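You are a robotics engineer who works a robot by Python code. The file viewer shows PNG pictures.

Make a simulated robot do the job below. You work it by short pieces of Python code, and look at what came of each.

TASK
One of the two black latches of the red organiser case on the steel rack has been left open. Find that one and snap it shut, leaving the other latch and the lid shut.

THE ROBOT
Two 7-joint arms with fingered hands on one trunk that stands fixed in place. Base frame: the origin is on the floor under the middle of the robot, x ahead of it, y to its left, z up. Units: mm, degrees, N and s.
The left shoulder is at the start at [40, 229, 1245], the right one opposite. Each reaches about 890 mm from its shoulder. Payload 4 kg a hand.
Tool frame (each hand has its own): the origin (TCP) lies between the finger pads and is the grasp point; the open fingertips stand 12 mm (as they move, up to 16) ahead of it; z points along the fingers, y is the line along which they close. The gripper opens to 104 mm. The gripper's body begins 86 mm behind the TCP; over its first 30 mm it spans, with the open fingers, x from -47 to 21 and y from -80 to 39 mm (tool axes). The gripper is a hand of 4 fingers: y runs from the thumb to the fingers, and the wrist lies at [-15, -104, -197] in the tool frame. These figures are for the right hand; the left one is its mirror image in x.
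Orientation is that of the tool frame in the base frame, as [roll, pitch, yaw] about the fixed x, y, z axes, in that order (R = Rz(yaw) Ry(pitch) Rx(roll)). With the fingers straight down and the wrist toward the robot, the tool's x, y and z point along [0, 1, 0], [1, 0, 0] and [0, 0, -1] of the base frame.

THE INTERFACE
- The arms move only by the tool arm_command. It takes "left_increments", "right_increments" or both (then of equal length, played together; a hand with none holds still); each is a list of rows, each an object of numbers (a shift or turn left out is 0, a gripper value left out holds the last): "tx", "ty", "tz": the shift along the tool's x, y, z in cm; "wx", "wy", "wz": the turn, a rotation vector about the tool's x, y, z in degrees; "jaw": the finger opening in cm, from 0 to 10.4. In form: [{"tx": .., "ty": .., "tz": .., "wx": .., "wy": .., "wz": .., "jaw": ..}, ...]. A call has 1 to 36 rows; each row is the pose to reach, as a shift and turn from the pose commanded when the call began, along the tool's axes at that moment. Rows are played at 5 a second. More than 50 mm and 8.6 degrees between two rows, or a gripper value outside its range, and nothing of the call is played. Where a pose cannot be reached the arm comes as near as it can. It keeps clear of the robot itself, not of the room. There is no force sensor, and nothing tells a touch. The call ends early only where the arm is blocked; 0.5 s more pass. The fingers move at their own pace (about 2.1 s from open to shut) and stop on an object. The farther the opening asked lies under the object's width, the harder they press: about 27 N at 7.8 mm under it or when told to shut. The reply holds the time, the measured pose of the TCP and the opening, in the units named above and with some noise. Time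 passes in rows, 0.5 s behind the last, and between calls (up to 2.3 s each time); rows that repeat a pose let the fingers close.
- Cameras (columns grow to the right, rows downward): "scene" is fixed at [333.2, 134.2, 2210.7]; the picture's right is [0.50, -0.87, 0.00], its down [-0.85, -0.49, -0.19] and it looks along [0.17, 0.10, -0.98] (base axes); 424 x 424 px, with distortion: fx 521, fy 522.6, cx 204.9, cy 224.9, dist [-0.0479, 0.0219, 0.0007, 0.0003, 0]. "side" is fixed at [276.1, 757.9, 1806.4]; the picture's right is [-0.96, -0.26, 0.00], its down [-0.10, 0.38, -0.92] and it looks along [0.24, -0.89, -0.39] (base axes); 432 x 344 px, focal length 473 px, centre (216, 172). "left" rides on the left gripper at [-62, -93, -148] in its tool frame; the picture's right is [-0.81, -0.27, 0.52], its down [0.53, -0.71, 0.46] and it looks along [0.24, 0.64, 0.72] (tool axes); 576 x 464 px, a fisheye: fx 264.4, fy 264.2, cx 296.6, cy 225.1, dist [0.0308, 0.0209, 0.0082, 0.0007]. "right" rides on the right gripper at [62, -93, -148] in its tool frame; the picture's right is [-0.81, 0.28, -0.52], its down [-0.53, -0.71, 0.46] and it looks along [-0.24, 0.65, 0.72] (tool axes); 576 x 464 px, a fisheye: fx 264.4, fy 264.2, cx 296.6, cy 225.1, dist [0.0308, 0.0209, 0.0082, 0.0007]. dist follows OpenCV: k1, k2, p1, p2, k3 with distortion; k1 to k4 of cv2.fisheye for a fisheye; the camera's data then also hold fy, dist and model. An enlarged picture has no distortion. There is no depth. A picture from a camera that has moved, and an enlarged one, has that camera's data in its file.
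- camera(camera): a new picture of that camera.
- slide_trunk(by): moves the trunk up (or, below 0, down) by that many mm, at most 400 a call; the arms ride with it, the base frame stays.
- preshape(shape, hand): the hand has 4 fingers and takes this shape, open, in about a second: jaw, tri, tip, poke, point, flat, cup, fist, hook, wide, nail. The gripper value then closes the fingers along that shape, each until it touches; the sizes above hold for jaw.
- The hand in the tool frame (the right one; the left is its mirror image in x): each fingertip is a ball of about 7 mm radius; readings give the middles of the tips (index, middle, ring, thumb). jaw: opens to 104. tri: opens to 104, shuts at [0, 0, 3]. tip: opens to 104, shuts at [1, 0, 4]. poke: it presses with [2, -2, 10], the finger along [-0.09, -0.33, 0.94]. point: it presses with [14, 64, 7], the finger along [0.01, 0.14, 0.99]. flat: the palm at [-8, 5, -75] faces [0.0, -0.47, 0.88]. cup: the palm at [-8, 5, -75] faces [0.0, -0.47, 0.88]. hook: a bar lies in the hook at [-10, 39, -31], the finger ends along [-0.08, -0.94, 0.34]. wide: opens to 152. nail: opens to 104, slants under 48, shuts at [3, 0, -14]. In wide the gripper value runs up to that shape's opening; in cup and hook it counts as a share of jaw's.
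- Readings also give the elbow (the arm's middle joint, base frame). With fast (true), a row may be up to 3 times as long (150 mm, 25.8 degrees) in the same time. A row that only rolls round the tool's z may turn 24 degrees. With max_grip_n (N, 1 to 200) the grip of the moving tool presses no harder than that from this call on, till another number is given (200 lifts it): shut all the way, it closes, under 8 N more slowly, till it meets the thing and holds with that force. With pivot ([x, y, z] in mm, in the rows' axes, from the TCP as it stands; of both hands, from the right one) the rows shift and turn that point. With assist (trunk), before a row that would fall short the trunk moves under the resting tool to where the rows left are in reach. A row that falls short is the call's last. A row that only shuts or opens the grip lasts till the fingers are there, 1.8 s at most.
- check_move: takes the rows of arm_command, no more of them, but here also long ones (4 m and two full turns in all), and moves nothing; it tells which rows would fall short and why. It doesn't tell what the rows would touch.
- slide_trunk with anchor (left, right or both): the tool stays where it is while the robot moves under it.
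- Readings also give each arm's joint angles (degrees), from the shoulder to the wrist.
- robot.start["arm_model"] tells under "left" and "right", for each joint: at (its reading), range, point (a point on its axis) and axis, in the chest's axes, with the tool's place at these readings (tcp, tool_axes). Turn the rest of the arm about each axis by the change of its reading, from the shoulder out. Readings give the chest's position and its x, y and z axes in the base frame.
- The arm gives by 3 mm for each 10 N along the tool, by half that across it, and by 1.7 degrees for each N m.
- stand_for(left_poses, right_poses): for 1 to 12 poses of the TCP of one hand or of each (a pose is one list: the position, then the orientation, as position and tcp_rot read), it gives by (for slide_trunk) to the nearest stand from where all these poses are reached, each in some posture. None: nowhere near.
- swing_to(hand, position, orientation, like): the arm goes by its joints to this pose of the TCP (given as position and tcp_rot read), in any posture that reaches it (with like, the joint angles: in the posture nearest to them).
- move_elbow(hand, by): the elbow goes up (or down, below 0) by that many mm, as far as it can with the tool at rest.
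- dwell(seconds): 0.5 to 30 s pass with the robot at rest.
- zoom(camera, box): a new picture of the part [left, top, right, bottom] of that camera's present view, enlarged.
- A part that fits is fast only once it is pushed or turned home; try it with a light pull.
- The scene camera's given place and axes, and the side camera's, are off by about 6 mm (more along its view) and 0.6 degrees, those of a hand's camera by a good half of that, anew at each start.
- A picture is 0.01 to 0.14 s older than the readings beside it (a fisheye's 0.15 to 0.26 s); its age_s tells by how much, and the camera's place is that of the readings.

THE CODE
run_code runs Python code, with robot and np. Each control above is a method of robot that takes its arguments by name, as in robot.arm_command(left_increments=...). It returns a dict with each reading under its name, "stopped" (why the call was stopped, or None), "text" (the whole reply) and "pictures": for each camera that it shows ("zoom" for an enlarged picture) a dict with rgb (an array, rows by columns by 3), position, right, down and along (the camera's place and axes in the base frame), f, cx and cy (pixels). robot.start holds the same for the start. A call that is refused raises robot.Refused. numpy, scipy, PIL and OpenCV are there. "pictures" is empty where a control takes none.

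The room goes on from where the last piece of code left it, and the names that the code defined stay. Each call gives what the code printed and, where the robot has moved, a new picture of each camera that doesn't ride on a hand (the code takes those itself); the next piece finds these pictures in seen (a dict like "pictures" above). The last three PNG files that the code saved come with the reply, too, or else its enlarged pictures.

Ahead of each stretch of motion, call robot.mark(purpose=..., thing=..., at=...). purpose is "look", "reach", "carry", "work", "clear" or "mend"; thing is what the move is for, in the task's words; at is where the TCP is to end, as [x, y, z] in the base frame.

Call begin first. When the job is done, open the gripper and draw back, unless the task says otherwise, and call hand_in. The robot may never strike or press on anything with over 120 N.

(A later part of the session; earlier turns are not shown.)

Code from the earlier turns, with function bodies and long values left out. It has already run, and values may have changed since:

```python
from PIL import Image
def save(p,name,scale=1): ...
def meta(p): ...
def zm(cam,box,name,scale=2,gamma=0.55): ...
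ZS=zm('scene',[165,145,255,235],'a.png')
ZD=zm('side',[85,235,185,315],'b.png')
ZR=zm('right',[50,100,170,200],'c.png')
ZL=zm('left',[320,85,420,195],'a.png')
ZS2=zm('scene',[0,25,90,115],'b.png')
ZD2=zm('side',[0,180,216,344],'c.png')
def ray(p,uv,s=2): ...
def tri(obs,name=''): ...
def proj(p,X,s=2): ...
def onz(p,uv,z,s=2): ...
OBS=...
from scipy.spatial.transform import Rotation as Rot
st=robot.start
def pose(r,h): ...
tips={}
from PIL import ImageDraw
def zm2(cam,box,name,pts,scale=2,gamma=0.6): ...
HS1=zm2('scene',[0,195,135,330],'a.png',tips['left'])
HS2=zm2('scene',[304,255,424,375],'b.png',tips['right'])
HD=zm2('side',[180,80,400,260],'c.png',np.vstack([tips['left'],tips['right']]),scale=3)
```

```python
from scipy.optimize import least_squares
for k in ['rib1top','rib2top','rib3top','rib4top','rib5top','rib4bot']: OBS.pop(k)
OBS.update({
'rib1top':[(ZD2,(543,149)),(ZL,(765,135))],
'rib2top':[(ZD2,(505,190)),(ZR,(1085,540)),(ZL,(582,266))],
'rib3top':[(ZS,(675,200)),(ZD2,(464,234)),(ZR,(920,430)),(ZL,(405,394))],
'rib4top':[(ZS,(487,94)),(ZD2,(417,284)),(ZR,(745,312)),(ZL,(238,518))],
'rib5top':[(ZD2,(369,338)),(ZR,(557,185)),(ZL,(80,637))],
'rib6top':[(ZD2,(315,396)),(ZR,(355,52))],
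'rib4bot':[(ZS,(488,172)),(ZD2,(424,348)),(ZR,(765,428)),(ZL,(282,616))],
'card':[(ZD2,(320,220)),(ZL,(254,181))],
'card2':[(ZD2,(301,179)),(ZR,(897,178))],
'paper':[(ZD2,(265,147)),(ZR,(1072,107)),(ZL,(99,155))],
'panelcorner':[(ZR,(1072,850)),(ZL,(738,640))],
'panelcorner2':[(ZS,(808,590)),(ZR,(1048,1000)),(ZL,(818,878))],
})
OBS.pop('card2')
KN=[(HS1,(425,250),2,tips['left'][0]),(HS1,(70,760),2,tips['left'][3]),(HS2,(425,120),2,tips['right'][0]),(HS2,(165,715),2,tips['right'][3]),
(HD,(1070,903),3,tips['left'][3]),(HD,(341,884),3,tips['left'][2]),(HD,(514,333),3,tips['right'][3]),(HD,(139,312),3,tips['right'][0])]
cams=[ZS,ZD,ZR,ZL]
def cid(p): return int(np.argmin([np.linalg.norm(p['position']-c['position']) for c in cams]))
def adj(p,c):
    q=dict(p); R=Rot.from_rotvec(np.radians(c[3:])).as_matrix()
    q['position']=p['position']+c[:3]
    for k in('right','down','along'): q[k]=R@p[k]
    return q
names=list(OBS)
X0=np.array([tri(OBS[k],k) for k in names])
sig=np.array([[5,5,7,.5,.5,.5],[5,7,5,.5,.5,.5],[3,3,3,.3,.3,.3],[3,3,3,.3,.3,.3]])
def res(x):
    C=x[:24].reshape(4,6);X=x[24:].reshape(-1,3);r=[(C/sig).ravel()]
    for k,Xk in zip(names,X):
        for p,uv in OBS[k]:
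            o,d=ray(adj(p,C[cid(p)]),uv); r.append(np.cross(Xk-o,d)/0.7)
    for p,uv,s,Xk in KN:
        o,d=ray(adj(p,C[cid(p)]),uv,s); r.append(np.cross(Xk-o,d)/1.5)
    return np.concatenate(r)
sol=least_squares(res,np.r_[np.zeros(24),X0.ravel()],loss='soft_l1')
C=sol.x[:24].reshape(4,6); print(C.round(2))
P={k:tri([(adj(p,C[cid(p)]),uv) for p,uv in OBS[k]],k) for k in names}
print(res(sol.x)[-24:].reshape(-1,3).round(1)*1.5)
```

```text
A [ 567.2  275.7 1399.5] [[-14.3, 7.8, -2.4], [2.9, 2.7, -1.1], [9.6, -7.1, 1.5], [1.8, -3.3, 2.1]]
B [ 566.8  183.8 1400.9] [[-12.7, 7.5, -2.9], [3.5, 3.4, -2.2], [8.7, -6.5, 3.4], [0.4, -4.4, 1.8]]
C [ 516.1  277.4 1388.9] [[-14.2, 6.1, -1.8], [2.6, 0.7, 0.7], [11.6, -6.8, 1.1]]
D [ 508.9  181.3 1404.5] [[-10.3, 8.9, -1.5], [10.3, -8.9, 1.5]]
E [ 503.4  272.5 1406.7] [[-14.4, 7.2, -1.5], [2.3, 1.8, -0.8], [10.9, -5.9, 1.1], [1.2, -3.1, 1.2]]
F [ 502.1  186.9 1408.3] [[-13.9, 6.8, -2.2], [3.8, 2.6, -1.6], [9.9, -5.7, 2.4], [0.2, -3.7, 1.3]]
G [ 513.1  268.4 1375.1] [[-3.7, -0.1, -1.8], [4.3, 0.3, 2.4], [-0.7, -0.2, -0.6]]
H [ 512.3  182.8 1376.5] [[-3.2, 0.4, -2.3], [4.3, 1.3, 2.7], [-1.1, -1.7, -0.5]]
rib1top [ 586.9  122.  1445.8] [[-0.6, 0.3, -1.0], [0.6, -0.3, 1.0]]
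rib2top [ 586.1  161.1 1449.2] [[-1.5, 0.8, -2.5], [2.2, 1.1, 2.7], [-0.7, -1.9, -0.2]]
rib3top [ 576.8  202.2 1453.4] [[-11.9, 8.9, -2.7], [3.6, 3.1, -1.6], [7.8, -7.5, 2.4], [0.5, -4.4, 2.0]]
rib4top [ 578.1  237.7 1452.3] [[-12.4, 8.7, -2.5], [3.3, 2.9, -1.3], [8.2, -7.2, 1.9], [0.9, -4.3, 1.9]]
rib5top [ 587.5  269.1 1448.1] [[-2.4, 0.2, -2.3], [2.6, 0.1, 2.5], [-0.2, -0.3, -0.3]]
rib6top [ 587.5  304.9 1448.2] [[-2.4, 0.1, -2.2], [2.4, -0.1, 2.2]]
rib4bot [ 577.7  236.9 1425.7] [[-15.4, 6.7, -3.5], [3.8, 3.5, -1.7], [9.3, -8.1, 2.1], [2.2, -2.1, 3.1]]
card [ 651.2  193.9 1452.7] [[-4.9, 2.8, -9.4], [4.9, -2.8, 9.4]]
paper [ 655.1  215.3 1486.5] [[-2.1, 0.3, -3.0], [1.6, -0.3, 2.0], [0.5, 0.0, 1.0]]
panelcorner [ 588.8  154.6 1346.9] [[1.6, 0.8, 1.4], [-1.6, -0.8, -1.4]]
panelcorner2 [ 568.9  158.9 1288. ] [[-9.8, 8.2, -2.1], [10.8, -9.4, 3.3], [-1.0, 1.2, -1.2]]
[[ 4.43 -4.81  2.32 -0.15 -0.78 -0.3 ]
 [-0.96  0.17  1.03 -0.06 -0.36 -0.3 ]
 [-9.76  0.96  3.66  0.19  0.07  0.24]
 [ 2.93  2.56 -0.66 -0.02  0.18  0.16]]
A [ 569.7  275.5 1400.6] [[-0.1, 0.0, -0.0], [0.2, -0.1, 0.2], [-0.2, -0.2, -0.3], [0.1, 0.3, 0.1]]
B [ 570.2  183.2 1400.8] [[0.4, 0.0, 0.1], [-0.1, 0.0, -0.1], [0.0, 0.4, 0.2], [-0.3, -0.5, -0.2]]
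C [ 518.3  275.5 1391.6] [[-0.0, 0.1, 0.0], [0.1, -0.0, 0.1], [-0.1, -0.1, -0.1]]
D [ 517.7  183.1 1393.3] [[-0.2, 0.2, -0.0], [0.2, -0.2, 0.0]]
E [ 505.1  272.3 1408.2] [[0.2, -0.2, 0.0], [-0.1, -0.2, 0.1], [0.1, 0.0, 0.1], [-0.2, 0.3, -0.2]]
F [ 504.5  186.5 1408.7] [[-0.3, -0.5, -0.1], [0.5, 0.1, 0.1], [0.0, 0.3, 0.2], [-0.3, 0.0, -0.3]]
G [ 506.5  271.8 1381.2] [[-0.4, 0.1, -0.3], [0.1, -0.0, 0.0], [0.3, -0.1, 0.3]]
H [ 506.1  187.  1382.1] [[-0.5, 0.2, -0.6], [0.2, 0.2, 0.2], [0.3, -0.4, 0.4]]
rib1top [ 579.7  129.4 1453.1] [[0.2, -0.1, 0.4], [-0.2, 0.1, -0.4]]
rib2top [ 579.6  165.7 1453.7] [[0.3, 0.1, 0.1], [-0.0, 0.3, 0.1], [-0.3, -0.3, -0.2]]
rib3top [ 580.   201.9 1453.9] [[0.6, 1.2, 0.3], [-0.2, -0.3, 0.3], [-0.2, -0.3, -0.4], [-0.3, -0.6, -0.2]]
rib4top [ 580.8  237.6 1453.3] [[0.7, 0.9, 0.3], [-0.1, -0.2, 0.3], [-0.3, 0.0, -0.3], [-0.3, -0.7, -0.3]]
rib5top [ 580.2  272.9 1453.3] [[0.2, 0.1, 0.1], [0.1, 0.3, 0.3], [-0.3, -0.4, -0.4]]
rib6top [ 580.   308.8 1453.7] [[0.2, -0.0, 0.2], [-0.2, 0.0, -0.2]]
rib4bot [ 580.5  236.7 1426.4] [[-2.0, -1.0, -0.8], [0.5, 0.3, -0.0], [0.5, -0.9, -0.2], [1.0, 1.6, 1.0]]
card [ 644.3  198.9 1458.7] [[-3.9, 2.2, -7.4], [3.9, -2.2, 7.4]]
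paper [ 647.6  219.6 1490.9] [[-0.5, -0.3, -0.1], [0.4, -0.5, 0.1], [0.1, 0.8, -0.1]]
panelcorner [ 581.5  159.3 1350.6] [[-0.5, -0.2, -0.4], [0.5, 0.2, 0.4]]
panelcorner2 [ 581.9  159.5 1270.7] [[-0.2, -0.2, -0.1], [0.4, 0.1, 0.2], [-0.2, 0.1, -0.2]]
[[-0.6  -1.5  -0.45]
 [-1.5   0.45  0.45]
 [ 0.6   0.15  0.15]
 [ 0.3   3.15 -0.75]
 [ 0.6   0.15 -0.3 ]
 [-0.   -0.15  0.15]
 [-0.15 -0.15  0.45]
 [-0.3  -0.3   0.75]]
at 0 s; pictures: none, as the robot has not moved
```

```python
A_=lambda p: adj(p,C[cid(p)])
def ony(p,uv,y,s=2):
    o,d=ray(p,uv,s); return o+d*(y-o[1])/d[1]
def onx(p,uv,x,s=2):
    o,d=ray(p,uv,s); return o+d*(x-o[0])/d[0]
print('open latch, left end profile from side camera')
for n,uv,y in [('top hinge',(150,478),275.5),('top outer',(449,575),275.5),('side up hinge',(137,512),278.5),('side lo hinge',(135,528),278.5),('side up outer',(440,608),278.5),('side lo outer',(438,626),278.5),('end up',(468,600),275.5),('end lo',(466,617),275.5),
   ('lip in top',(517,502),273.5),('lip out top',(533,506),273.5),('lip in bot',(503,628),273.5),('lip out bot',(518,634),273.5),('lip face top',(546,508),272),('lip face bot',(534,628),272)]:
    print(n,ony(A_(ZD),uv,y).round(1))
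print('shut latch by known width')
def bywidth(p,u1,u2,w):
    f=lambda z: np.linalg.norm(onz(p,u1,z)-onz(p,u2,z))-w
    from scipy.optimize import brentq
    z=brentq(f,1200,1600); return onz(p,u1,z).round(1),onz(p,u2,z).round(1)
q=A_(ZS2)
print('lip far',bywidth(q,(207,133),(627,361),85))
print('lip near',bywidth(q,(121,252),(543,485),85))
print('plate outer bottom',bywidth(q,(217,445),(641,678),92.3))
print('plate outer top',bywidth(q,(128,303),(571,545),92.3))
for z in (1462,1465,1468): print(z,[onz(q,uv,z).round(1) for uv in[(207,133),(627,361),(121,252),(543,485)]])
print('rib',onz(q,(735,510),1453.5),onz(q,(45,125),1453.5))
# shelf edge: line along y, from two views
def lineY(obs):
    A=[];b=[]
    for p,uv in obs:
        o,d=ray(A_(p),uv); n=np.array([d[2],-d[0]]); n/=np.linalg.norm(n); A.append(n); b.append(n@o[[0,2]])
    x=np.linalg.lstsq(np.array(A),np.array(b),rcond=None)[0]; return x,np.array(A)@x-b
print('board edge',lineY([(ZS,(0,285)),(ZS,(846,760)),(ZL,(640,1150)),(ZL,(1150,828)),(ZR,(0,525)),(ZR,(1110,1150))]))
print('beam edge',lineY([(ZS,(0,412)),(ZS,(720,846)),(ZL,(840,1150)),(ZL,(1150,960))]))
```

```text
open latch, left end profile from side camera
top hinge [ 569.8  275.5 1400.9]
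top outer [ 518.3  275.5 1391.7]
side up hinge [ 571.1  278.5 1396.1]
side lo hinge [ 571.8  278.5 1392.8]
side up outer [ 518.9  278.5 1387.5]
side lo outer [ 519.5  278.5 1383.8]
end up [ 515.4  275.5 1387.4]
end lo [ 516.   275.5 1383.9]
lip in top [ 506.4  273.5 1406.7]
lip out top [ 503.7  273.5 1406.4]
lip in bot [ 510.6  273.5 1381.3]
lip out bot [ 508.1  273.5 1380.6]
lip face top [ 502.2  272.  1405.2]
lip face bot [ 505.9  272.  1381.1]
shut latch by known width
lip far (array([ 593.1,  599.8, 1469.1]), array([ 592.7,  514.8, 1469.1]))
lip near (array([ 566.4,  598.4, 1471.8]), array([ 565.7,  513.4, 1471.8]))
plate outer bottom (array([ 564.6,  606.4, 1400.8]), array([ 564.3,  514.1, 1400.8]))
plate outer top (array([ 568.2,  611.1, 1441.4]), array([ 567.9,  518.8, 1441.4]))
1462 [array([ 595.5,  604.3, 1462. ]), array([ 595.2,  518.5, 1462. ]), array([ 569.4,  604.6, 1462. ]), array([ 568.7,  518.5, 1462. ])]
1465 [array([ 594.5,  602.4, 1465. ]), array([ 594.1,  516.9, 1465. ]), array([ 568.5,  602.7, 1465. ]), array([ 567.8,  516.9, 1465. ])]
1468 [array([ 593.5,  600.5, 1468. ]), array([ 593.1,  515.4, 1468. ]), array([ 567.6,  600.8, 1468. ]), array([ 566.9,  515.4, 1468. ])]
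rib [ 583.6959339   491.82888415 1453.5       ] [ 585.73386798  634.95314042 1453.5       ]
board edge (array([ 562.59258144, 1243.05469168]), array([ 0.73981178, -1.03162306, -0.45303939,  0.11898378,  0.94029235,
       -0.32755204]))
beam edge (array([ 539.00703171, 1231.61071304]), array([ 3.26403561, -3.21287945, -0.09076322,  0.03548888]))
at 0 s; pictures: none, as the robot has not moved
```

```python
from scipy.spatial.transform import Slerp
Hh=np.array([572.5,229.3,1395.])
def arc(th,u=48,n=13):
    t=np.radians(th); return Hh+u*np.array([-np.sin(t),0,np.cos(t)])+n*np.array([-np.cos(t),0,-np.sin(t)])
def Rtool(pitch_up,yaw=0):
    R0=np.array([[0,1,0],[0,0,1],[1,0,0]],float).T
    return Rot.from_euler('z',yaw,degrees=True).as_matrix()@Rot.from_euler('y',-pitch_up,degrees=True).as_matrix()@R0
def rows(p0,R0,poses):
    out=[]
    for p,R in poses:
        t=R0.T@(p-p0)/10; w=np.degrees(Rot.from_matrix(R0.T@R).as_rotvec())
        out.append(dict(tx=t[0],ty=t[1],tz=t[2],wx=w[0],wy=w[1],wz=w[2]))
    return [{k:round(float(v),3) for k,v in r.items()} for r in out]
TIP=np.array([-14,63,0.])
p0,R0=pose(st,'left')
def approach(p0,R0,TIP,Rf,end,N=20):
    a=p0+R0@TIP; ctrl=[a,a+np.array([35,-45,-80]),end+np.array([-115,0,-22]),end]
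    sl=Slerp([0,1],Rot.from_matrix([R0,Rf])); out=[]
    for i in range(1,N+1):
        t=i/N; s=0.35*t+0.65*(3*t*t-2*t**3)
        b=(1-s)**3*ctrl[0]+3*(1-s)**2*s*ctrl[1]+3*(1-s)*s*s*ctrl[2]+s**3*ctrl[3]
        R=sl(min(1,np.sin(min(s/0.93,1)*np.pi/2)*0.4+0.6*min(s/0.93,1))).as_matrix(); out.append((b-R@TIP,R))
    return out
Rf=Rtool(2)
ap=approach(p0,R0,TIP,Rf,np.array([524,229.3,1359.]))
for p,R in ap: print((p+R@TIP).round(0),(p+R@[15,-104,-197]).round(0),round(np.degrees(np.arcsin(R[2,2]))))
wk=[(arc(th)-Rf@TIP,Rf) for th in (100,80,60,40,20,0,-5)]
print(robot.check_move(left_increments=rows(p0,R0,ap+wk))['text'])
```

```text
[ 365.  323. 1569.] [ 189.  352. 1758.] -87
[ 368.  319. 1561.] [ 180.  348. 1738.] -84
[ 372.  314. 1550.] [ 170.  342. 1711.] -79
[ 376.  307. 1537.] [ 160.  336. 1678.] -73
[ 381.  300. 1522.] [ 151.  329. 1639.] -67
[ 386.  293. 1505.] [ 144.  321. 1595.] -61
[ 392.  285. 1487.] [ 141.  313. 1546.] -54
[ 398.  277. 1467.] [ 142.  305. 1496.] -47
[ 405.  269. 1447.] [ 147.  297. 1444.] -40
[ 414.  261. 1428.] [ 157.  290. 1395.] -33
[ 423.  254. 1411.] [ 172.  283. 1348.] -26
[ 433.  248. 1395.] [ 190.  276. 1307.] -20
[ 444.  242. 1382.] [ 211.  271. 1271.] -15
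[ 456.  238. 1371.] [ 233.  267. 1241.] -10
[ 469.  234. 1364.] [ 256.  263. 1218.] -6
[ 482.  232. 1359.] [ 279.  261. 1200.] -2
[ 495.  231. 1357.] [ 300.  260. 1188.] 1
[ 507.  230. 1357.] [ 315.  259. 1183.] 2
[ 516.  229. 1358.] [ 325.  258. 1184.] 2
[ 524.  229. 1359.] [ 333.  258. 1185.] 2
left hand would fall short: row 9, 10, 11, 12, 13, 14, 15, 16, 17, 18, 19, 20, 21, 22, 23, 24, 25, 26, 27 (row 9: joint 4 at its end (1 is at the shoulder); short by 19.0 mm and 5.0 degrees; another posture of the arm reaches the last pose; with assist the robot looks for a place from which the rows are in reach)
left fingertips at the last pose, as now bent (base frame): [[565.0, 237.0, 1440.0], [566.0, 254.0, 1441.0], [562.0, 271.0, 1442.0], [568.0, 243.0, 1323.0]]
at 0 s; pictures: scene, side
```

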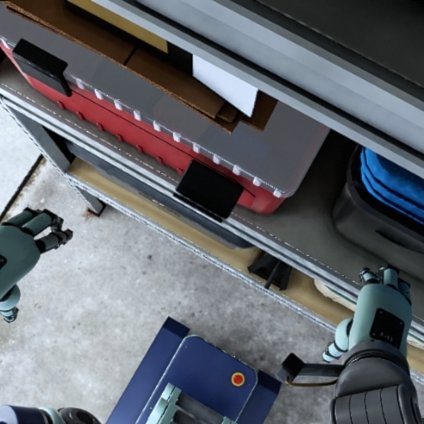

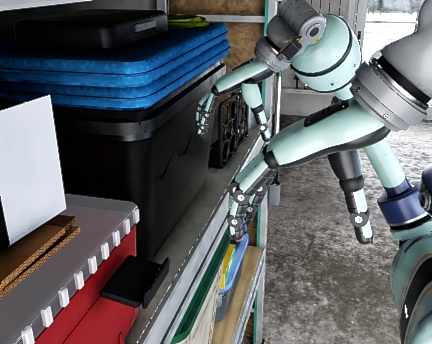

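```python
AM=st['arm_model']; cp=np.array(st['chest position']); cR=np.array(st['chest axes']).T
def fk(h,q,full=False):
    m=AM[h]; R=np.eye(3); t=np.zeros(3); pts=[]
    for i in range(7):
        ax=np.array(m['axis'][i]); ax=ax/np.linalg.norm(ax); pt=np.array(m['point'][i])
        pts.append(cp+cR@(R@pt+t))
        Ri=Rot.from_rotvec(ax*np.radians(q[i]-m['at'][i])).as_matrix()
        t=t+R@(pt-Ri@pt); R=R@Ri
    p=cp+cR@(R@np.array(m['tcp'])+t); Rt=cR@R@np.array(m['tool_axes']).T
    return (p,Rt,np.array(pts)) if full else (p,Rt)
for h in('left','right'):
    p,R,pts=fk(h,AM[h]['at'],True); print(h,p.round(1),Rot.from_matrix(R).as_euler('xyz',degrees=True).round(1),pts[[1,3,5]].round(0).tolist())
for e in (90,110,120,130,144):
    q=list(AM['left']['at']); q[3]=e; pts=fk('left',q,True)[2]; print(e,np.linalg.norm(pts[5]-pts[1]).round())
def track(h,poses,q0=None,verbose=True):
    m=AM[h]; q=np.array(m['at'] if q0 is None else q0,float); rg=np.array(m['range']); Q=[]
    dp=np.array(st[h+'_position'])-fk(h,m['at'])[0]; dR=fk(h,m['at'])[1].T@pose(st,h)[1]
    for p,R in poses:
        qp=q.copy()
        def f(x):
            pp,RR=fk(h,x); mid=rg.mean(1); hw=(rg[:,1]-rg[:,0])/2
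            return np.r_[pp+dp-p,np.degrees(Rot.from_matrix((RR@dR).T@R).as_rotvec())*3,0.03*(x-qp),0.6*((x-mid)/hw)**4]
        s=least_squares(f,np.clip(q,rg[:,0]+.01,rg[:,1]-.01),bounds=(rg[:,0],rg[:,1])); q=s.x; Q.append(q)
        if verbose: print(q.round(0),fk(h,q,True)[2][3].round(0),np.linalg.norm(s.fun[:6]).round(1))
    return np.array(Q)
def approach2(p0,R0,TIP,Rf,end,c1,c2,N=20,lag=1.0):
    a=p0+R0@TIP; ctrl=[a,a+np.array(c1),end+np.array(c2),end]
    sl=Slerp([0,1],Rot.from_matrix([R0,Rf])); out=[]
    for i in range(1,N+1):
        t=i/N; s=0.35*t+0.65*(3*t*t-2*t**3)
        b=(1-s)**3*ctrl[0]+3*(1-s)**2*s*ctrl[1]+3*(1-s)*s*s*ctrl[2]+s**3*ctrl[3]
        R=sl(min(s/0.97,1)**lag).as_matrix(); out.append((b-R@TIP,R))
    return out
end=np.array([524,229.3,1359.])
for h,T,yaw,c1,c2 in [('left',[-14,63,0],0,[70,-30,-50],[-75,0,-22]),('left',[-14,63,0],-25,[70,-10,-50],[-75,35,-22]),('right',[14,63,0],0,[-40,80,-60],[-75,-20,-22]),('right',[14,63,0],20,[-40,80,-60],[-75,-30,-22])]:
    T=np.array(T,float); p0,R0=pose(st,h); Rf=Rtool(2,yaw)
    ap=approach2(p0,R0,T,Rf,end,c1,c2); wk=[(arc(th)-Rf@T,Rf) for th in (100,80,60,40,20,0,-5)]
    Q=track(h,ap+wk,verbose=False)
    print(h,yaw,'max',Q.max(0).round(),'min',Q.min(0).round(),'end',Q[-1].round(),'travel',np.abs(np.diff(Q,axis=0)).sum(0).round())
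    print(robot.check_move(**{h+'_increments':rows(p0,R0,ap+wk)})['text'])
```

```text
left [ 278.6  338.9 1578.3] [179.2  -0.   90. ] [[40.0, 228.0, 1245.0], [1.0, 435.0, 1519.0], [172.0, 354.0, 1774.0]]
right [ 432.2  -26.2 1546.1] [179.2   0.   89.8] [[40.0, -230.0, 1245.0], [217.0, -260.0, 1540.0], [325.0, -41.0, 1742.0]]
90 510.0
110 429.0
120 383.0
130 335.0
144 263.0
left 0 max [ 51. 138.  44. 144. 131. -38. 116.] min [  13.   57.  -40.   79.  -55. -102.   22.] end [ 51.  57. -39. 134. -36. -57.  82.] travel [ 48.  95.  88.  78. 204.  96. 131.]
left hand would fall short: row 10, 11, 12, 13, 14, 15, 16, 17, 18, 19, 20, 21, 22, 23, 24, 25, 26, 27 (row 10: joint 4 at its end (1 is at the shoulder); short by 5.0 mm and 1.0 degrees; another posture of the arm reaches the last pose; with assist the robot looks for a place from which the rows are in reach)
left fingertips at the last pose, as now bent (base frame): [[565.0, 237.0, 1440.0], [566.0, 254.0, 1441.0], [562.0, 271.0, 1442.0], [568.0, 243.0, 1323.0]]
left -25 max [ 31. 138.  44. 144. 131.  -6.  47.] min [   6.   34.   -0.   78.   30. -102.   18.] end [ 31.  35.  -0. 125.  32. -18.  20.] travel [ 55. 104.  46.  87. 102. 108.  58.]
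left hand would fall short: row 12, 13, 14, 15, 16, 17 (row 12: joint 4 at its end (1 is at the shoulder); short by 18.0 mm and 4.0 degrees; another posture of the arm reaches the last pose; with assist the robot looks for a place from which the rows are in reach)
left fingertips at the last pose, as now bent (base frame): [[568.0, 235.0, 1440.0], [576.0, 250.0, 1441.0], [579.0, 267.0, 1442.0], [573.0, 239.0, 1323.0]]
right 0 max [151.  15. -88. 114. -76. 115. -46.] min [ 126.  -23. -122.   64. -164.   90. -125.] end [ 133.  -23. -122.   86. -164.  102.  -55.] travel [33. 41. 37. 79. 88. 52. 95.]
right hand would fall short: row 17, 18, 19, 20, 21, 22, 23, 24, 25, 26, 27 (row 17: joint 2, 5, 6 at its end (1 is at the shoulder); short by 8.0 mm and 3.0 degrees; another posture of the arm reaches the last pose; with assist the robot looks for a place from which the rows are in reach)
right fingertips at the last pose, as now bent (base frame): [[565.0, 222.0, 1438.0], [566.0, 205.0, 1439.0], [562.0, 188.0, 1439.0], [568.0, 215.0, 1321.0]]
right 20 max [149.  18. -87. 123. -75. 106. -29.] min [ 137.  -23. -134.   64. -164.   85. -125.] end [ 143.  -23. -134.   94. -164.   90.  -29.] travel [21. 48. 47. 88. 89. 55. 97.]
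right hand would fall short: row 17, 18, 19, 20, 21, 22, 23, 24, 25, 26, 27 (row 17: joint 2, 5 at its end (1 is at the shoulder); short by 5.0 mm and 2.0 degrees; another posture of the arm reaches the last pose; with assist the robot looks for a place from which the rows are in reach)
right fingertips at the last pose, as now bent (base frame): [[567.0, 223.0, 1438.0], [574.0, 208.0, 1439.0], [576.0, 190.0, 1439.0], [573.0, 218.0, 1321.0]]
at 0 s; pictures: scene, side
```

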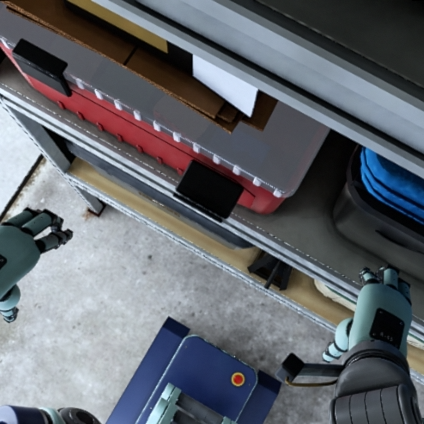

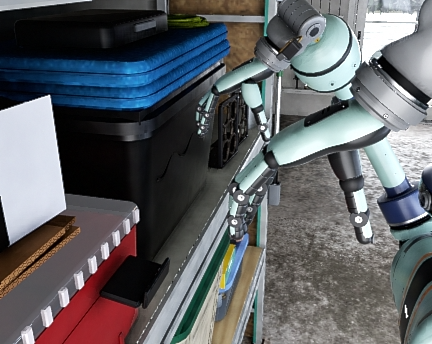

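```python
from scipy.optimize import minimize
T=np.array([-14,63,0.]); p0,R0=pose(st,'left')
m0=fk('left',AM['left']['at'],True); Wt=np.array([15,-104,-197.])
sh=m0[2][1]+(p0+R0@Wt-m0[2][5]); print('effective shoulder',sh)
def bez(c,s):
    from math import comb
    n=len(c)-1; return sum(comb(n,i)*(1-s)**(n-i)*s**i*np.array(c[i],float) for i in range(n+1))
a0=np.r_[p0+R0@T,-90,0]; a1=np.r_[524,229.3,1359,2,-20]
def mk(x): return [a0,x[0:5],x[5:10],x[10:15],a1]
def cost(x,show=False):
    S=np.linspace(0,1,41); V=np.array([bez(mk(x),s) for s in S]); Rs=[Rtool(v[3],v[4]) for v in V]
    W=np.array([v[:3]+R@(Wt-T) for v,R in zip(V,Rs)]); d=np.linalg.norm(W-sh,axis=1)
    # distance of tip centre to the latch's side profile
    dx=np.maximum(502-V[:,0],0); dz=np.maximum(np.maximum(1380-V[:,2],V[:,2]-1409),0); cl=np.hypot(dx,dz)
    need=np.interp(V[:,2],[1359,1385,1420],[21,27,30])
    c=(np.diff(V[:,:3],axis=0)**2).sum()+(np.diff(W,axis=0)**2).sum()*.5+9*(np.diff(V[:,3:],axis=0)**2).sum()
    c+=30*(np.diff(V[:,:3],2,axis=0)**2).sum()
    c+=5*(np.maximum(297-d,0)**2).sum()+20*(np.maximum(need-cl,0)**2).sum()+5*(np.maximum(V[:,3]-2,0)**2).sum()+5*(np.maximum(1354-V[:,2],0)**2).sum()
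    if show:
        for v,w,dd,k in list(zip(V,W,d,cl))[::2]: print(v.round(0),w.round(0),round(dd),round(k))
    return c
x0=np.r_[440,320,1540,-70,-10, 480,290,1440,-25,-35, 460,250,1345,2,-28]
so=minimize(cost,x0,method='L-BFGS-B'); cost(so.x,True); CT=mk(so.x)
def ease(t): return 0.3*t+0.7*(3*t*t-2*t**3)
N=20
V=[bez(CT,ease(i/N)) for i in range(1,N+1)]
def topose(v,T): R=Rtool(v[3],v[4]); return (np.array(v[:3])-R@T,R)
ap=[topose(v,T) for v in V]
wk=[topose(np.r_[arc(th),np.interp(th,[0,100],[-8,2]),np.interp(th,[0,100],[-8,-20])],T) for th in (100,80,60,40,20,0,-5)]
Q=track('left',ap+wk)
print(robot.check_move(left_increments=rows(p0,R0,ap+wk))['text'])
```

```text
effective shoulder [  64.17120848  229.268343   1241.71163   ]
[ 363.  326. 1574.  -90.    0.] [ 196.  355. 1771.] 560 216
[ 373.  321. 1558.  -86.   -3.] [ 195.  359. 1743.] 534 197
[ 383.  316. 1541.  -82.   -6.] [ 195.  364. 1714.] 508 178
[ 392.  311. 1524.  -78.   -8.] [ 195.  368. 1684.] 482 159
[ 401.  305. 1507.  -75.  -11.] [ 197.  373. 1653.] 455 141
[ 410.  300. 1490.  -71.  -13.] [ 200.  379. 1621.] 430 123
[ 418.  295. 1474.  -67.  -15.] [ 204.  384. 1590.] 406 106
[ 426.  290. 1458.  -63.  -18.] [ 209.  390. 1558.] 383 90
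[ 434.  284. 1442.  -59.  -20.] [ 215.  397. 1525.] 362 76
[ 442.  279. 1428.  -55.  -23.] [ 222.  403. 1493.] 344 63
[ 449.  275. 1414.  -51.  -25.] [ 231.  408. 1461.] 329 53
[ 456.  270. 1401.  -46.  -27.] [ 241.  413. 1429.] 316 46
[ 464.  265. 1390.  -42.  -29.] [ 252.  416. 1397.] 307 38
[ 471.  261. 1380.  -37.  -31.] [ 264.  417. 1366.] 302 31
[ 478.  256. 1372.  -32.  -32.] [ 277.  416. 1336.] 298 25
[ 485.  252. 1365.  -27.  -33.] [ 289.  411. 1306.] 297 22
[ 493.  247. 1360.  -22.  -32.] [ 302.  403. 1278.] 296 22
[ 500.  243. 1357.  -16.  -31.] [ 314.  390. 1252.] 297 23
[ 508.  238. 1356.  -10.  -29.] [ 326.  372. 1227.] 299 24
[ 516.  234. 1356.   -4.  -25.] [ 339.  349. 1205.] 303 24
[ 524.  229. 1359.    2.  -20.] [ 354.  322. 1185.] 310 21
[  13.  138.   43.   79.  131. -102.   21.] [1.000e+00 4.460e+02 1.511e+03] 0.0
[ 14. 134.  44.  83. 130. -99.  22.] [   0.  460. 1499.] 0.0
[ 15. 131.  44.  89. 128. -95.  23.] [  -0.  476. 1482.] 0.0
[ 16. 126.  44.  95. 125. -90.  24.] [1.000e+00 4.940e+02 1.462e+03] 0.0
[ 17. 121.  44. 102. 122. -85.  25.] [   4.  513. 1437.] 0.0
[ 18. 115.  43. 109. 118. -80.  26.] [  10.  532. 1407.] 0.0
[ 19. 108.  42. 116. 113. -76.  27.] [  21.  549. 1372.] 0.0
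[ 19. 100.  41. 122. 107. -71.  27.] [  35.  563. 1330.] 0.0
[ 18.  92.  40. 127. 101. -67.  27.] [  52.  572. 1282.] 0.0
[ 16.  83.  39. 131.  95. -63.  24.] [  69.  573. 1230.] 0.0
[ 14.  75.  38. 134.  90. -58.  21.] [  81.  565. 1179.] 0.0
[ 12.  67.  35. 136.  85. -53.  16.] [  88.  552. 1133.] 0.0
[ 10.  60.  32. 137.  81. -46.  11.] [  92.  535. 1093.] 0.0
[  9.  54.  28. 137.  77. -39.   7.] [  95.  515. 1060.] 0.0
[  9.  48.  23. 137.  72. -33.   4.] [ 101.  492. 1030.] 0.0
[  9.  42.  19. 137.  66. -28.   1.] [ 109.  465. 1003.] 0.0
[ 10.  35.  15. 136.  60. -25.  -2.] [118. 434. 978.] 0.0
[ 11.  29.  12. 136.  54. -21.  -4.] [127. 403. 959.] 0.0
[ 12.  24.  10. 135.  50. -19.  -7.] [134. 376. 947.] 0.0
[ 13.  21.   9. 134.  47. -16.  -9.] [139. 357. 939.] 0.0
[ 16.  20.   9. 134.  46. -20.  -8.] [156. 351. 943.] 0.0
[ 19.  16.  11. 137.  39. -30.  -5.] [177. 330. 944.] 0.0
[ 24.  14.  12. 139.  34. -38.  -2.] [203. 317. 953.] 0.0
[ 29.  12.  11. 140.  29. -46.   0.] [229. 308. 966.] 0.0
[ 34.  11.   9. 139.  24. -51.   2.] [252. 301. 981.] 0.0
[ 37.  10.   8. 137.  19. -55.   2.] [269. 295. 994.] 0.0
[ 38.  11.   7. 136.  19. -54.   2.] [270. 295. 996.] 0.0
every row is in reach
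left fingertips at the last pose, as now bent (base frame): [[565.0, 236.0, 1440.0], [568.0, 253.0, 1440.0], [567.0, 270.0, 1442.0], [549.0, 245.0, 1324.0]]
at 0 s; pictures: scene, side
```

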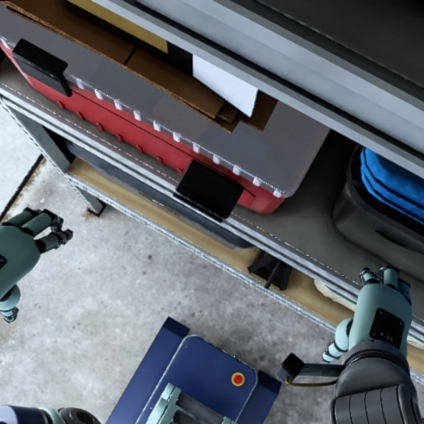

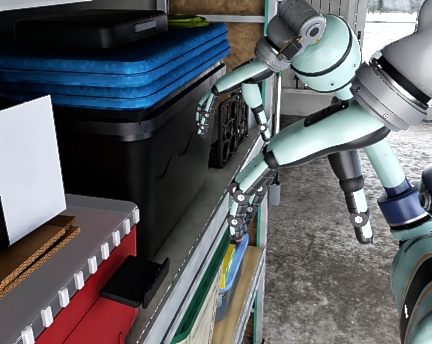

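```python
robot.mark(purpose='reach',thing='the open black latch of the red organiser case',at=[float(v) for v in ap[-1][0].round()])
r=robot.preshape(shape='point',hand='left'); print(r['text'])
p,R=pose(r,'left'); tp=p+np.array(r['left_fingertips'])@R.T
HD1=zm('side',[200,90,400,260],'c.png',scale=3)
im=Image.open('c.png'); d=ImageDraw.Draw(im)
for X in tp:
    u,v=proj(A_(HD1),X,3); d.ellipse([u-4,v-4,u+4,v+4],outline=(255,0,0))
im.save('c.png')
```

```text
clock: 1.6
left_position: [299.6, 340.1, 1573.7]
left_tcp_rot: [-180.0, 0.0, 90.1]
left_gripper_width: 0.0
left_shape: point
left_fingertips: [[-14.0, 62.1, 1.0], [9.1, -7.5, -55.8], [24.7, -10.5, -60.6], [-17.8, 32.4, -27.3]]
left_joint angles: [12.7, 139.8, 41.8, 75.5, 132.1, -104.3, 19.9]
left_elbow: [0.3, 435.2, 1518.1]
right_position: [451.4, -26.1, 1540.3]
right_tcp_rot: [180.0, 0.1, 89.8]
right_gripper_width: 103.7
right_shape: jaw
right_fingertips: [[5.9, 58.0, 3.1], [-11.2, 58.2, 4.3], [-28.5, 59.1, -0.8], [-0.1, -59.8, 2.0]]
right_joint angles: [148.6, 10.1, -87.0, 59.5, -75.3, 106.0, -127.9]
right_elbow: [218.3, -259.9, 1539.5]
trunk travel left (down, up): [-450.0, 57.0]
chest position: [16.0, -0.7, 1244.3]
chest axes: [[0.9999, -0.0004, -0.0132], [0.0004, 1.0, 0.0], [0.0132, 0.0, 0.9999]]
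c.png {'position': array([ 276.1,  757.9, 1806.4]), 'right': array([-0.965 , -0.2621,  0.    ]), 'down': array([-0.1024,  0.3771, -0.9205]), 'along': array([ 0.2412, -0.8883, -0.3908]), 'f': 956.3, 'cx': 46.0, 'cy': 165.9, 'age_s': 0.086} (344, 432, 3)
at 2 s; pictures: scene, side, c.png
```

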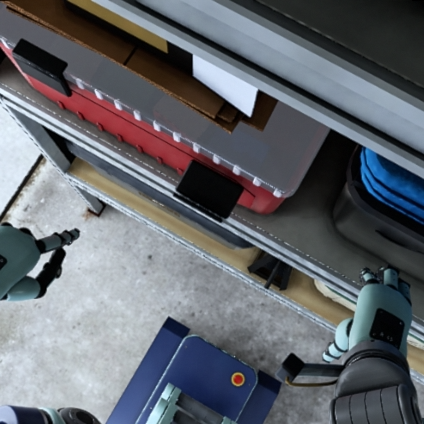

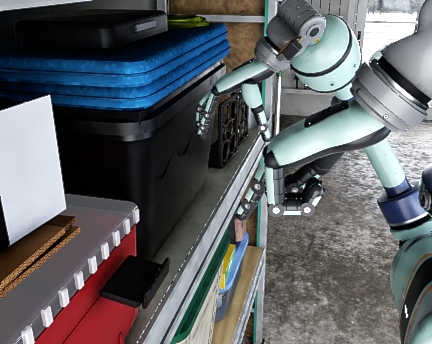

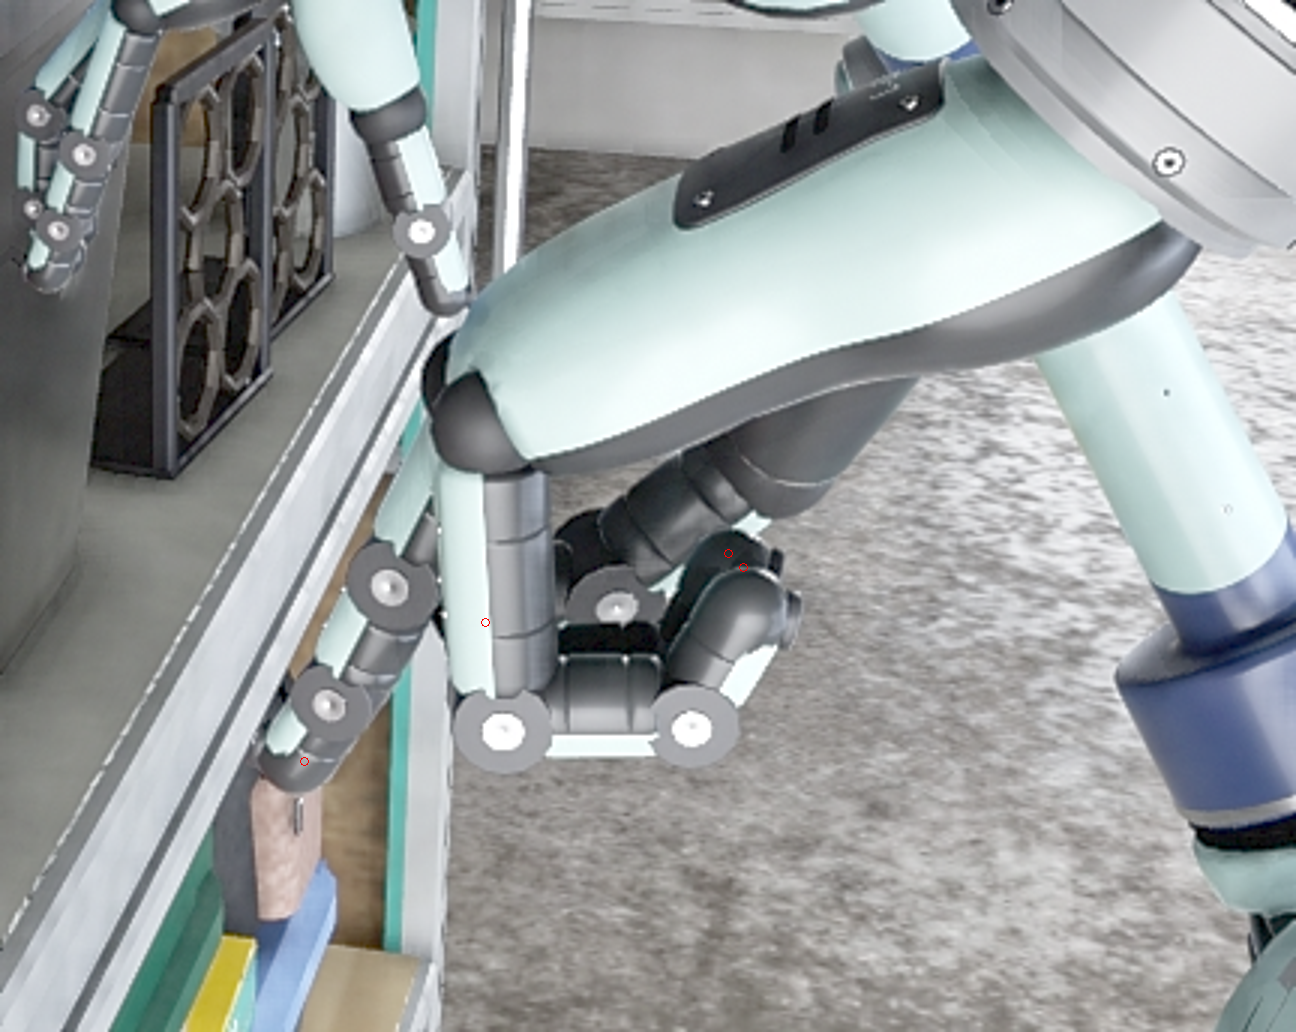

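```python
T=np.array([-14,62.1,1.0])
ap=[topose(v,T) for v in V]
p0,R0=np.array([300,340.1,1574.]),Rtool(-90,0)
rw=rows(p0,R0,ap)
print(robot.check_move(left_increments=rw)['text'])
r=robot.arm_command(left_increments=rw); print(r['text'])
cmd=ap[-1]
def tipw(r):
    p,R=pose(r,'left'); return p+np.array(r['left_fingertips'])@R.T
print('cmd',cmd[0],'tip',tipw(r)[0])
def markzoom(cam,box,name,pts,scale=2,cal=True):
    p=zm(cam,box,name,scale); im=Image.open(name); d=ImageDraw.Draw(im)
    for X in pts:
        u,v=proj(A_(p) if cal else p,X,scale); d.ellipse([u-4,v-4,u+4,v+4],outline=(0,255,0))
    im.save(name); return p
pts=[tipw(r)[0]]+[P[k] for k in 'ABCDEFGH']
q1=markzoom('side',[70,224,220,344],'a.png',pts)
q2=markzoom('scene',[130,140,260,270],'b.png',pts)
L1=robot.camera(camera='left')['pictures']['left']; save(L1,'c.png',2)
```

```text
every row is in reach
left fingertips at the last pose, as now bent (base frame): [[522.0, 229.0, 1360.0], [480.0, 269.0, 1289.0], [481.0, 286.0, 1286.0], [495.0, 235.0, 1330.0]]
clock: 6.7
left_position: [528.0, 241.1, 1296.8]
left_tcp_rot: [87.9, -0.1, 70.1]
left_gripper_width: 0.0
left_shape: point
left_fingertips: [[-12.5, 59.1, 3.1], [9.6, -7.1, -58.1], [24.9, -10.2, -62.4], [-18.2, 29.6, -27.9]]
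left_joint angles: [12.9, 22.6, 8.1, 134.1, 43.3, -15.7, -5.3]
left_elbow: [142.6, 362.6, 944.8]
right_position: [451.5, -26.2, 1540.2]
right_tcp_rot: [180.0, 0.1, 89.8]
right_gripper_width: 103.7
right_shape: jaw
right_fingertips: [[5.9, 58.0, 3.1], [-11.2, 58.2, 4.3], [-28.5, 59.1, -0.8], [-0.1, -59.8, 2.0]]
right_joint angles: [148.5, 10.3, -87.0, 60.0, -75.3, 105.9, -127.6]
right_elbow: [217.0, -260.8, 1541.1]
left joints allow a turn about the tool's z of: [260.0, -140.0]
trunk travel left (down, up): [-450.0, 57.0]
chest position: [17.4, -0.7, 1245.6]
chest axes: [[0.9999, 0.0, -0.0135], [0.0, 1.0, 0.0], [0.0135, 0.0, 0.9999]]
cmd [ 529.88571887  242.05626234 1296.90293015] tip [ 524.58671538  228.93197805 1355.95199684]
a.png {'position': array([ 276.1,  757.9, 1806.4]), 'right': array([-0.965 , -0.2621,  0.    ]), 'down': array([-0.1024,  0.3771, -0.9205]), 'along': array([ 0.2412, -0.8883, -0.3908]), 'f': 1354.7, 'cx': 419.5, 'cy': -149.1, 'age_s': 0.076} (344, 432, 3)
b.png {'position': array([ 333.2,  134.2, 2210.7]), 'right': array([ 0.4965, -0.8681,  0.    ]), 'down': array([-0.852 , -0.4872, -0.1917]), 'along': array([ 0.1664,  0.0951, -0.9815]), 'f': 1695.5, 'cx': 244.3, 'cy': 276.7, 'age_s': 0.104} (424, 424, 3)
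at 7 s; pictures: scene, side, a.png, b.png, c.png
```

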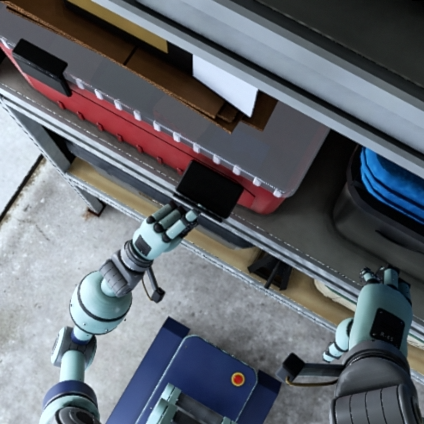

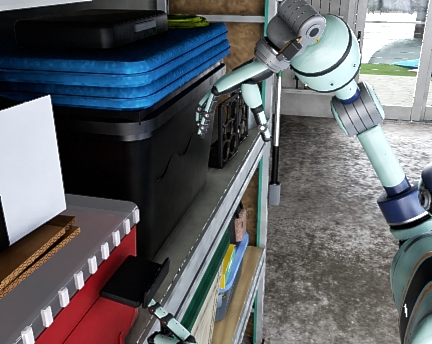

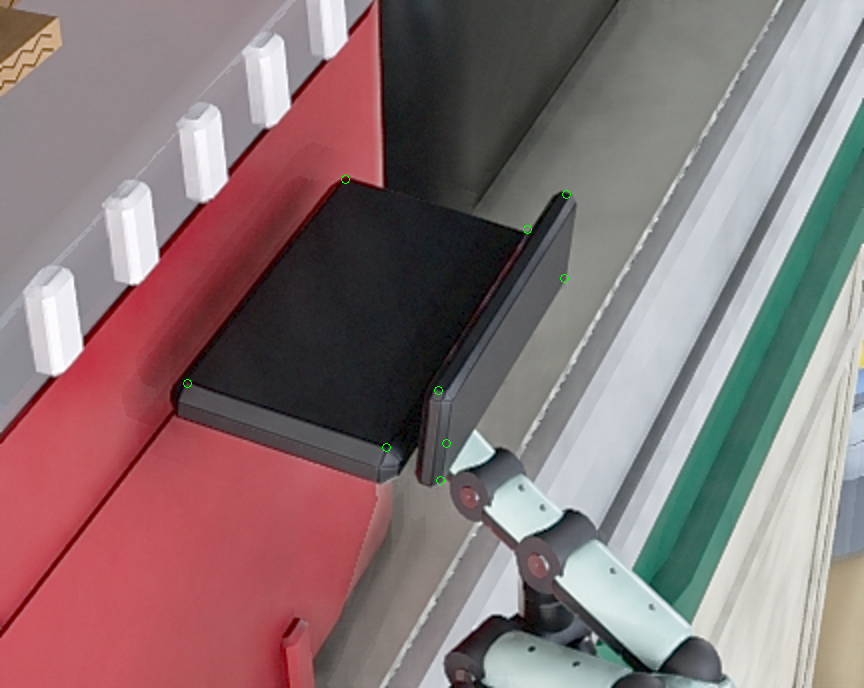

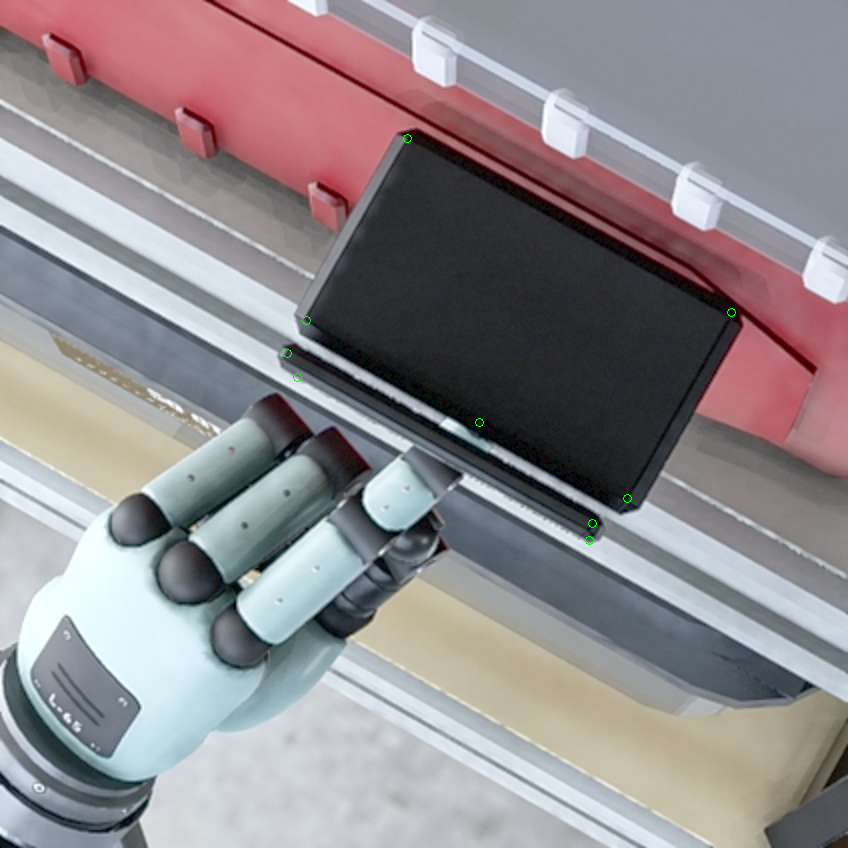

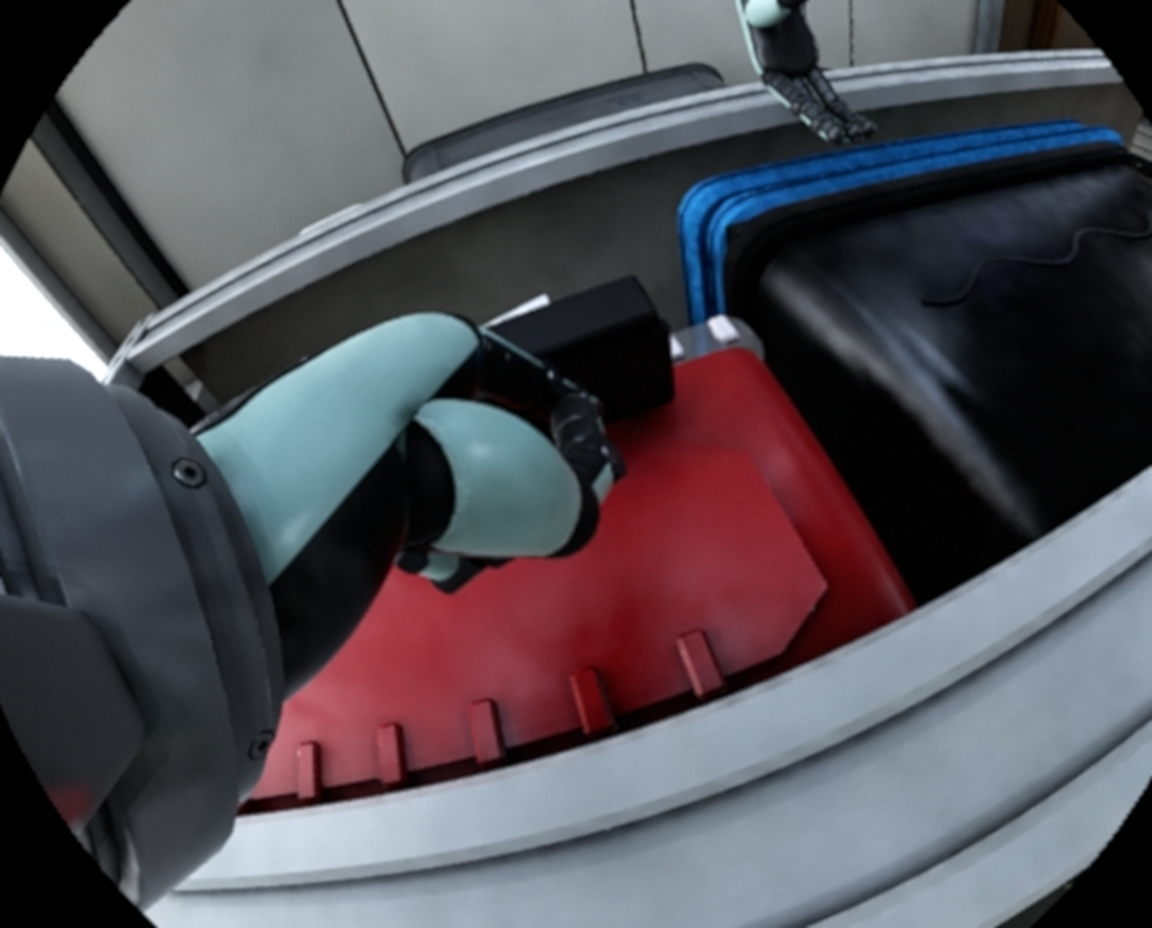

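```python
T=np.array([-12.5,59.3,3.0])
def wpose(th,n=13,u=48): return topose(np.r_[arc(th,u,n),np.interp(th,[0,100],[-14,1]),np.interp(th,[0,100],[-12,-20])],T)
wk=[topose(np.r_[526,229.3,1362,2,-20],T),topose(np.r_[527,229.3,1369,1.5,-20],T)]+[wpose(th) for th in (98,89,79,69,59,49,39,30,22,15,9,4,0)]+[wpose(0,11),wpose(0,10)]
rw=rows(*cmd,wk)
c=robot.check_move(left_increments=rw); print(c['text'])
if 'every row is in reach' in c['text']:
    robot.mark(purpose='work',thing='the open black latch: swing it up and snap it shut',at=[float(v) for v in wk[-1][0].round()])
    r=robot.arm_command(left_increments=rw); print(r['text'],r['stopped']); cmd=wk[-1]
    print('cmd',cmd[0],'tip',tipw(r)[0])
    def latchpts(th):
        t=np.radians(th-99.5); Ry=Rot.from_euler('y',-np.degrees(t),degrees=True).as_matrix()
        return [Hh+Ry@(P[k]-Hh) for k in 'ABCDEFGH']
    print(np.round(latchpts(0),1))
    pts=[tipw(r)[0]]+latchpts(0)+[P['rib%dtop'%i] for i in range(1,7)]
    q1=markzoom('side',[60,190,210,310],'a.png',pts)
    q2=markzoom('scene',[160,110,290,240],'b.png',pts)
    q3=markzoom('right',[50,60,200,190],'c.png',pts)
```

```text
every row is in reach
left fingertips at the last pose, as now bent (base frame): [[560.0, 229.0, 1444.0], [491.0, 266.0, 1395.0], [489.0, 283.0, 1393.0], [524.0, 231.0, 1423.0]]
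clock: 10.6
left_position: [542.5, 247.1, 1387.9]
left_tcp_rot: [103.3, -0.3, 77.8]
left_gripper_width: 0.0
left_shape: point
left_fingertips: [[-13.9, 60.8, 0.7], [9.6, -7.1, -58.1], [24.9, -10.2, -62.4], [-18.2, 29.6, -27.9]]
left_joint angles: [41.5, 19.5, 7.1, 136.6, 26.4, -61.8, 9.4]
left_elbow: [279.0, 347.9, 1022.5]
right_position: [452.3, -24.3, 1541.3]
right_tcp_rot: [179.9, 0.1, 89.8]
right_gripper_width: 103.7
right_shape: jaw
right_fingertips: [[5.9, 58.0, 3.1], [-11.2, 58.2, 4.3], [-28.5, 59.1, -0.8], [-0.1, -59.8, 2.0]]
right_joint angles: [148.5, 10.3, -87.0, 60.0, -75.3, 105.9, -127.7]
right_elbow: [217.0, -260.8, 1541.1]
left joints allow a turn about the tool's z of: [280.0, -120.0]
trunk travel left (down, up): [-450.0, 57.0]
chest position: [15.5, 1.9, 1246.3]
chest axes: [[0.9999, 0.0001, -0.0123], [-0.0001, 1.0, -0.0002], [0.0123, 0.0002, 0.9999]] None
cmd [ 548.21914425  245.11474703 1386.18722912] tip [ 553.83431357  230.11235321 1446.83465188]
[[ 578.5  275.5 1396.9]
 [ 578.6  183.2 1396.4]
 [ 578.1  275.5 1449.1]
 [ 579.8  183.1 1449.4]
 [ 596.6  272.3 1459.3]
 [ 597.2  186.5 1459.8]
 [ 569.8  271.8 1462.3]
 [ 570.7  187.  1462.6]]
a.png {'position': array([ 276.1,  757.9, 1806.4]), 'right': array([-0.965 , -0.2621,  0.    ]), 'down': array([-0.1024,  0.3771, -0.9205]), 'along': array([ 0.2412, -0.8883, -0.3908]), 'f': 1354.7, 'cx': 448.2, 'cy': -51.6, 'age_s': 0.078} (344, 432, 3)
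b.png {'position': array([ 333.2,  134.2, 2210.7]), 'right': array([ 0.4965, -0.8681,  0.    ]), 'down': array([-0.852 , -0.4872, -0.1917]), 'along': array([ 0.1664,  0.0951, -0.9815]), 'f': 1694.4, 'cx': 146.3, 'cy': 374.4, 'age_s': 0.106} (424, 424, 3)
c.png {'position': array([ 360.3,   37.6, 1686.8]), 'right': array([ 0.2722, -0.8104,  0.5188]), 'down': array([-0.7144, -0.5314, -0.4553]), 'along': array([ 0.6447, -0.2468, -0.7235]), 'f': 543.3, 'cx': 783.7, 'cy': 588.1, 'age_s': 0.204} (576, 576, 3)
at 11 s; pictures: scene, side, a.png, b.png, c.png
```

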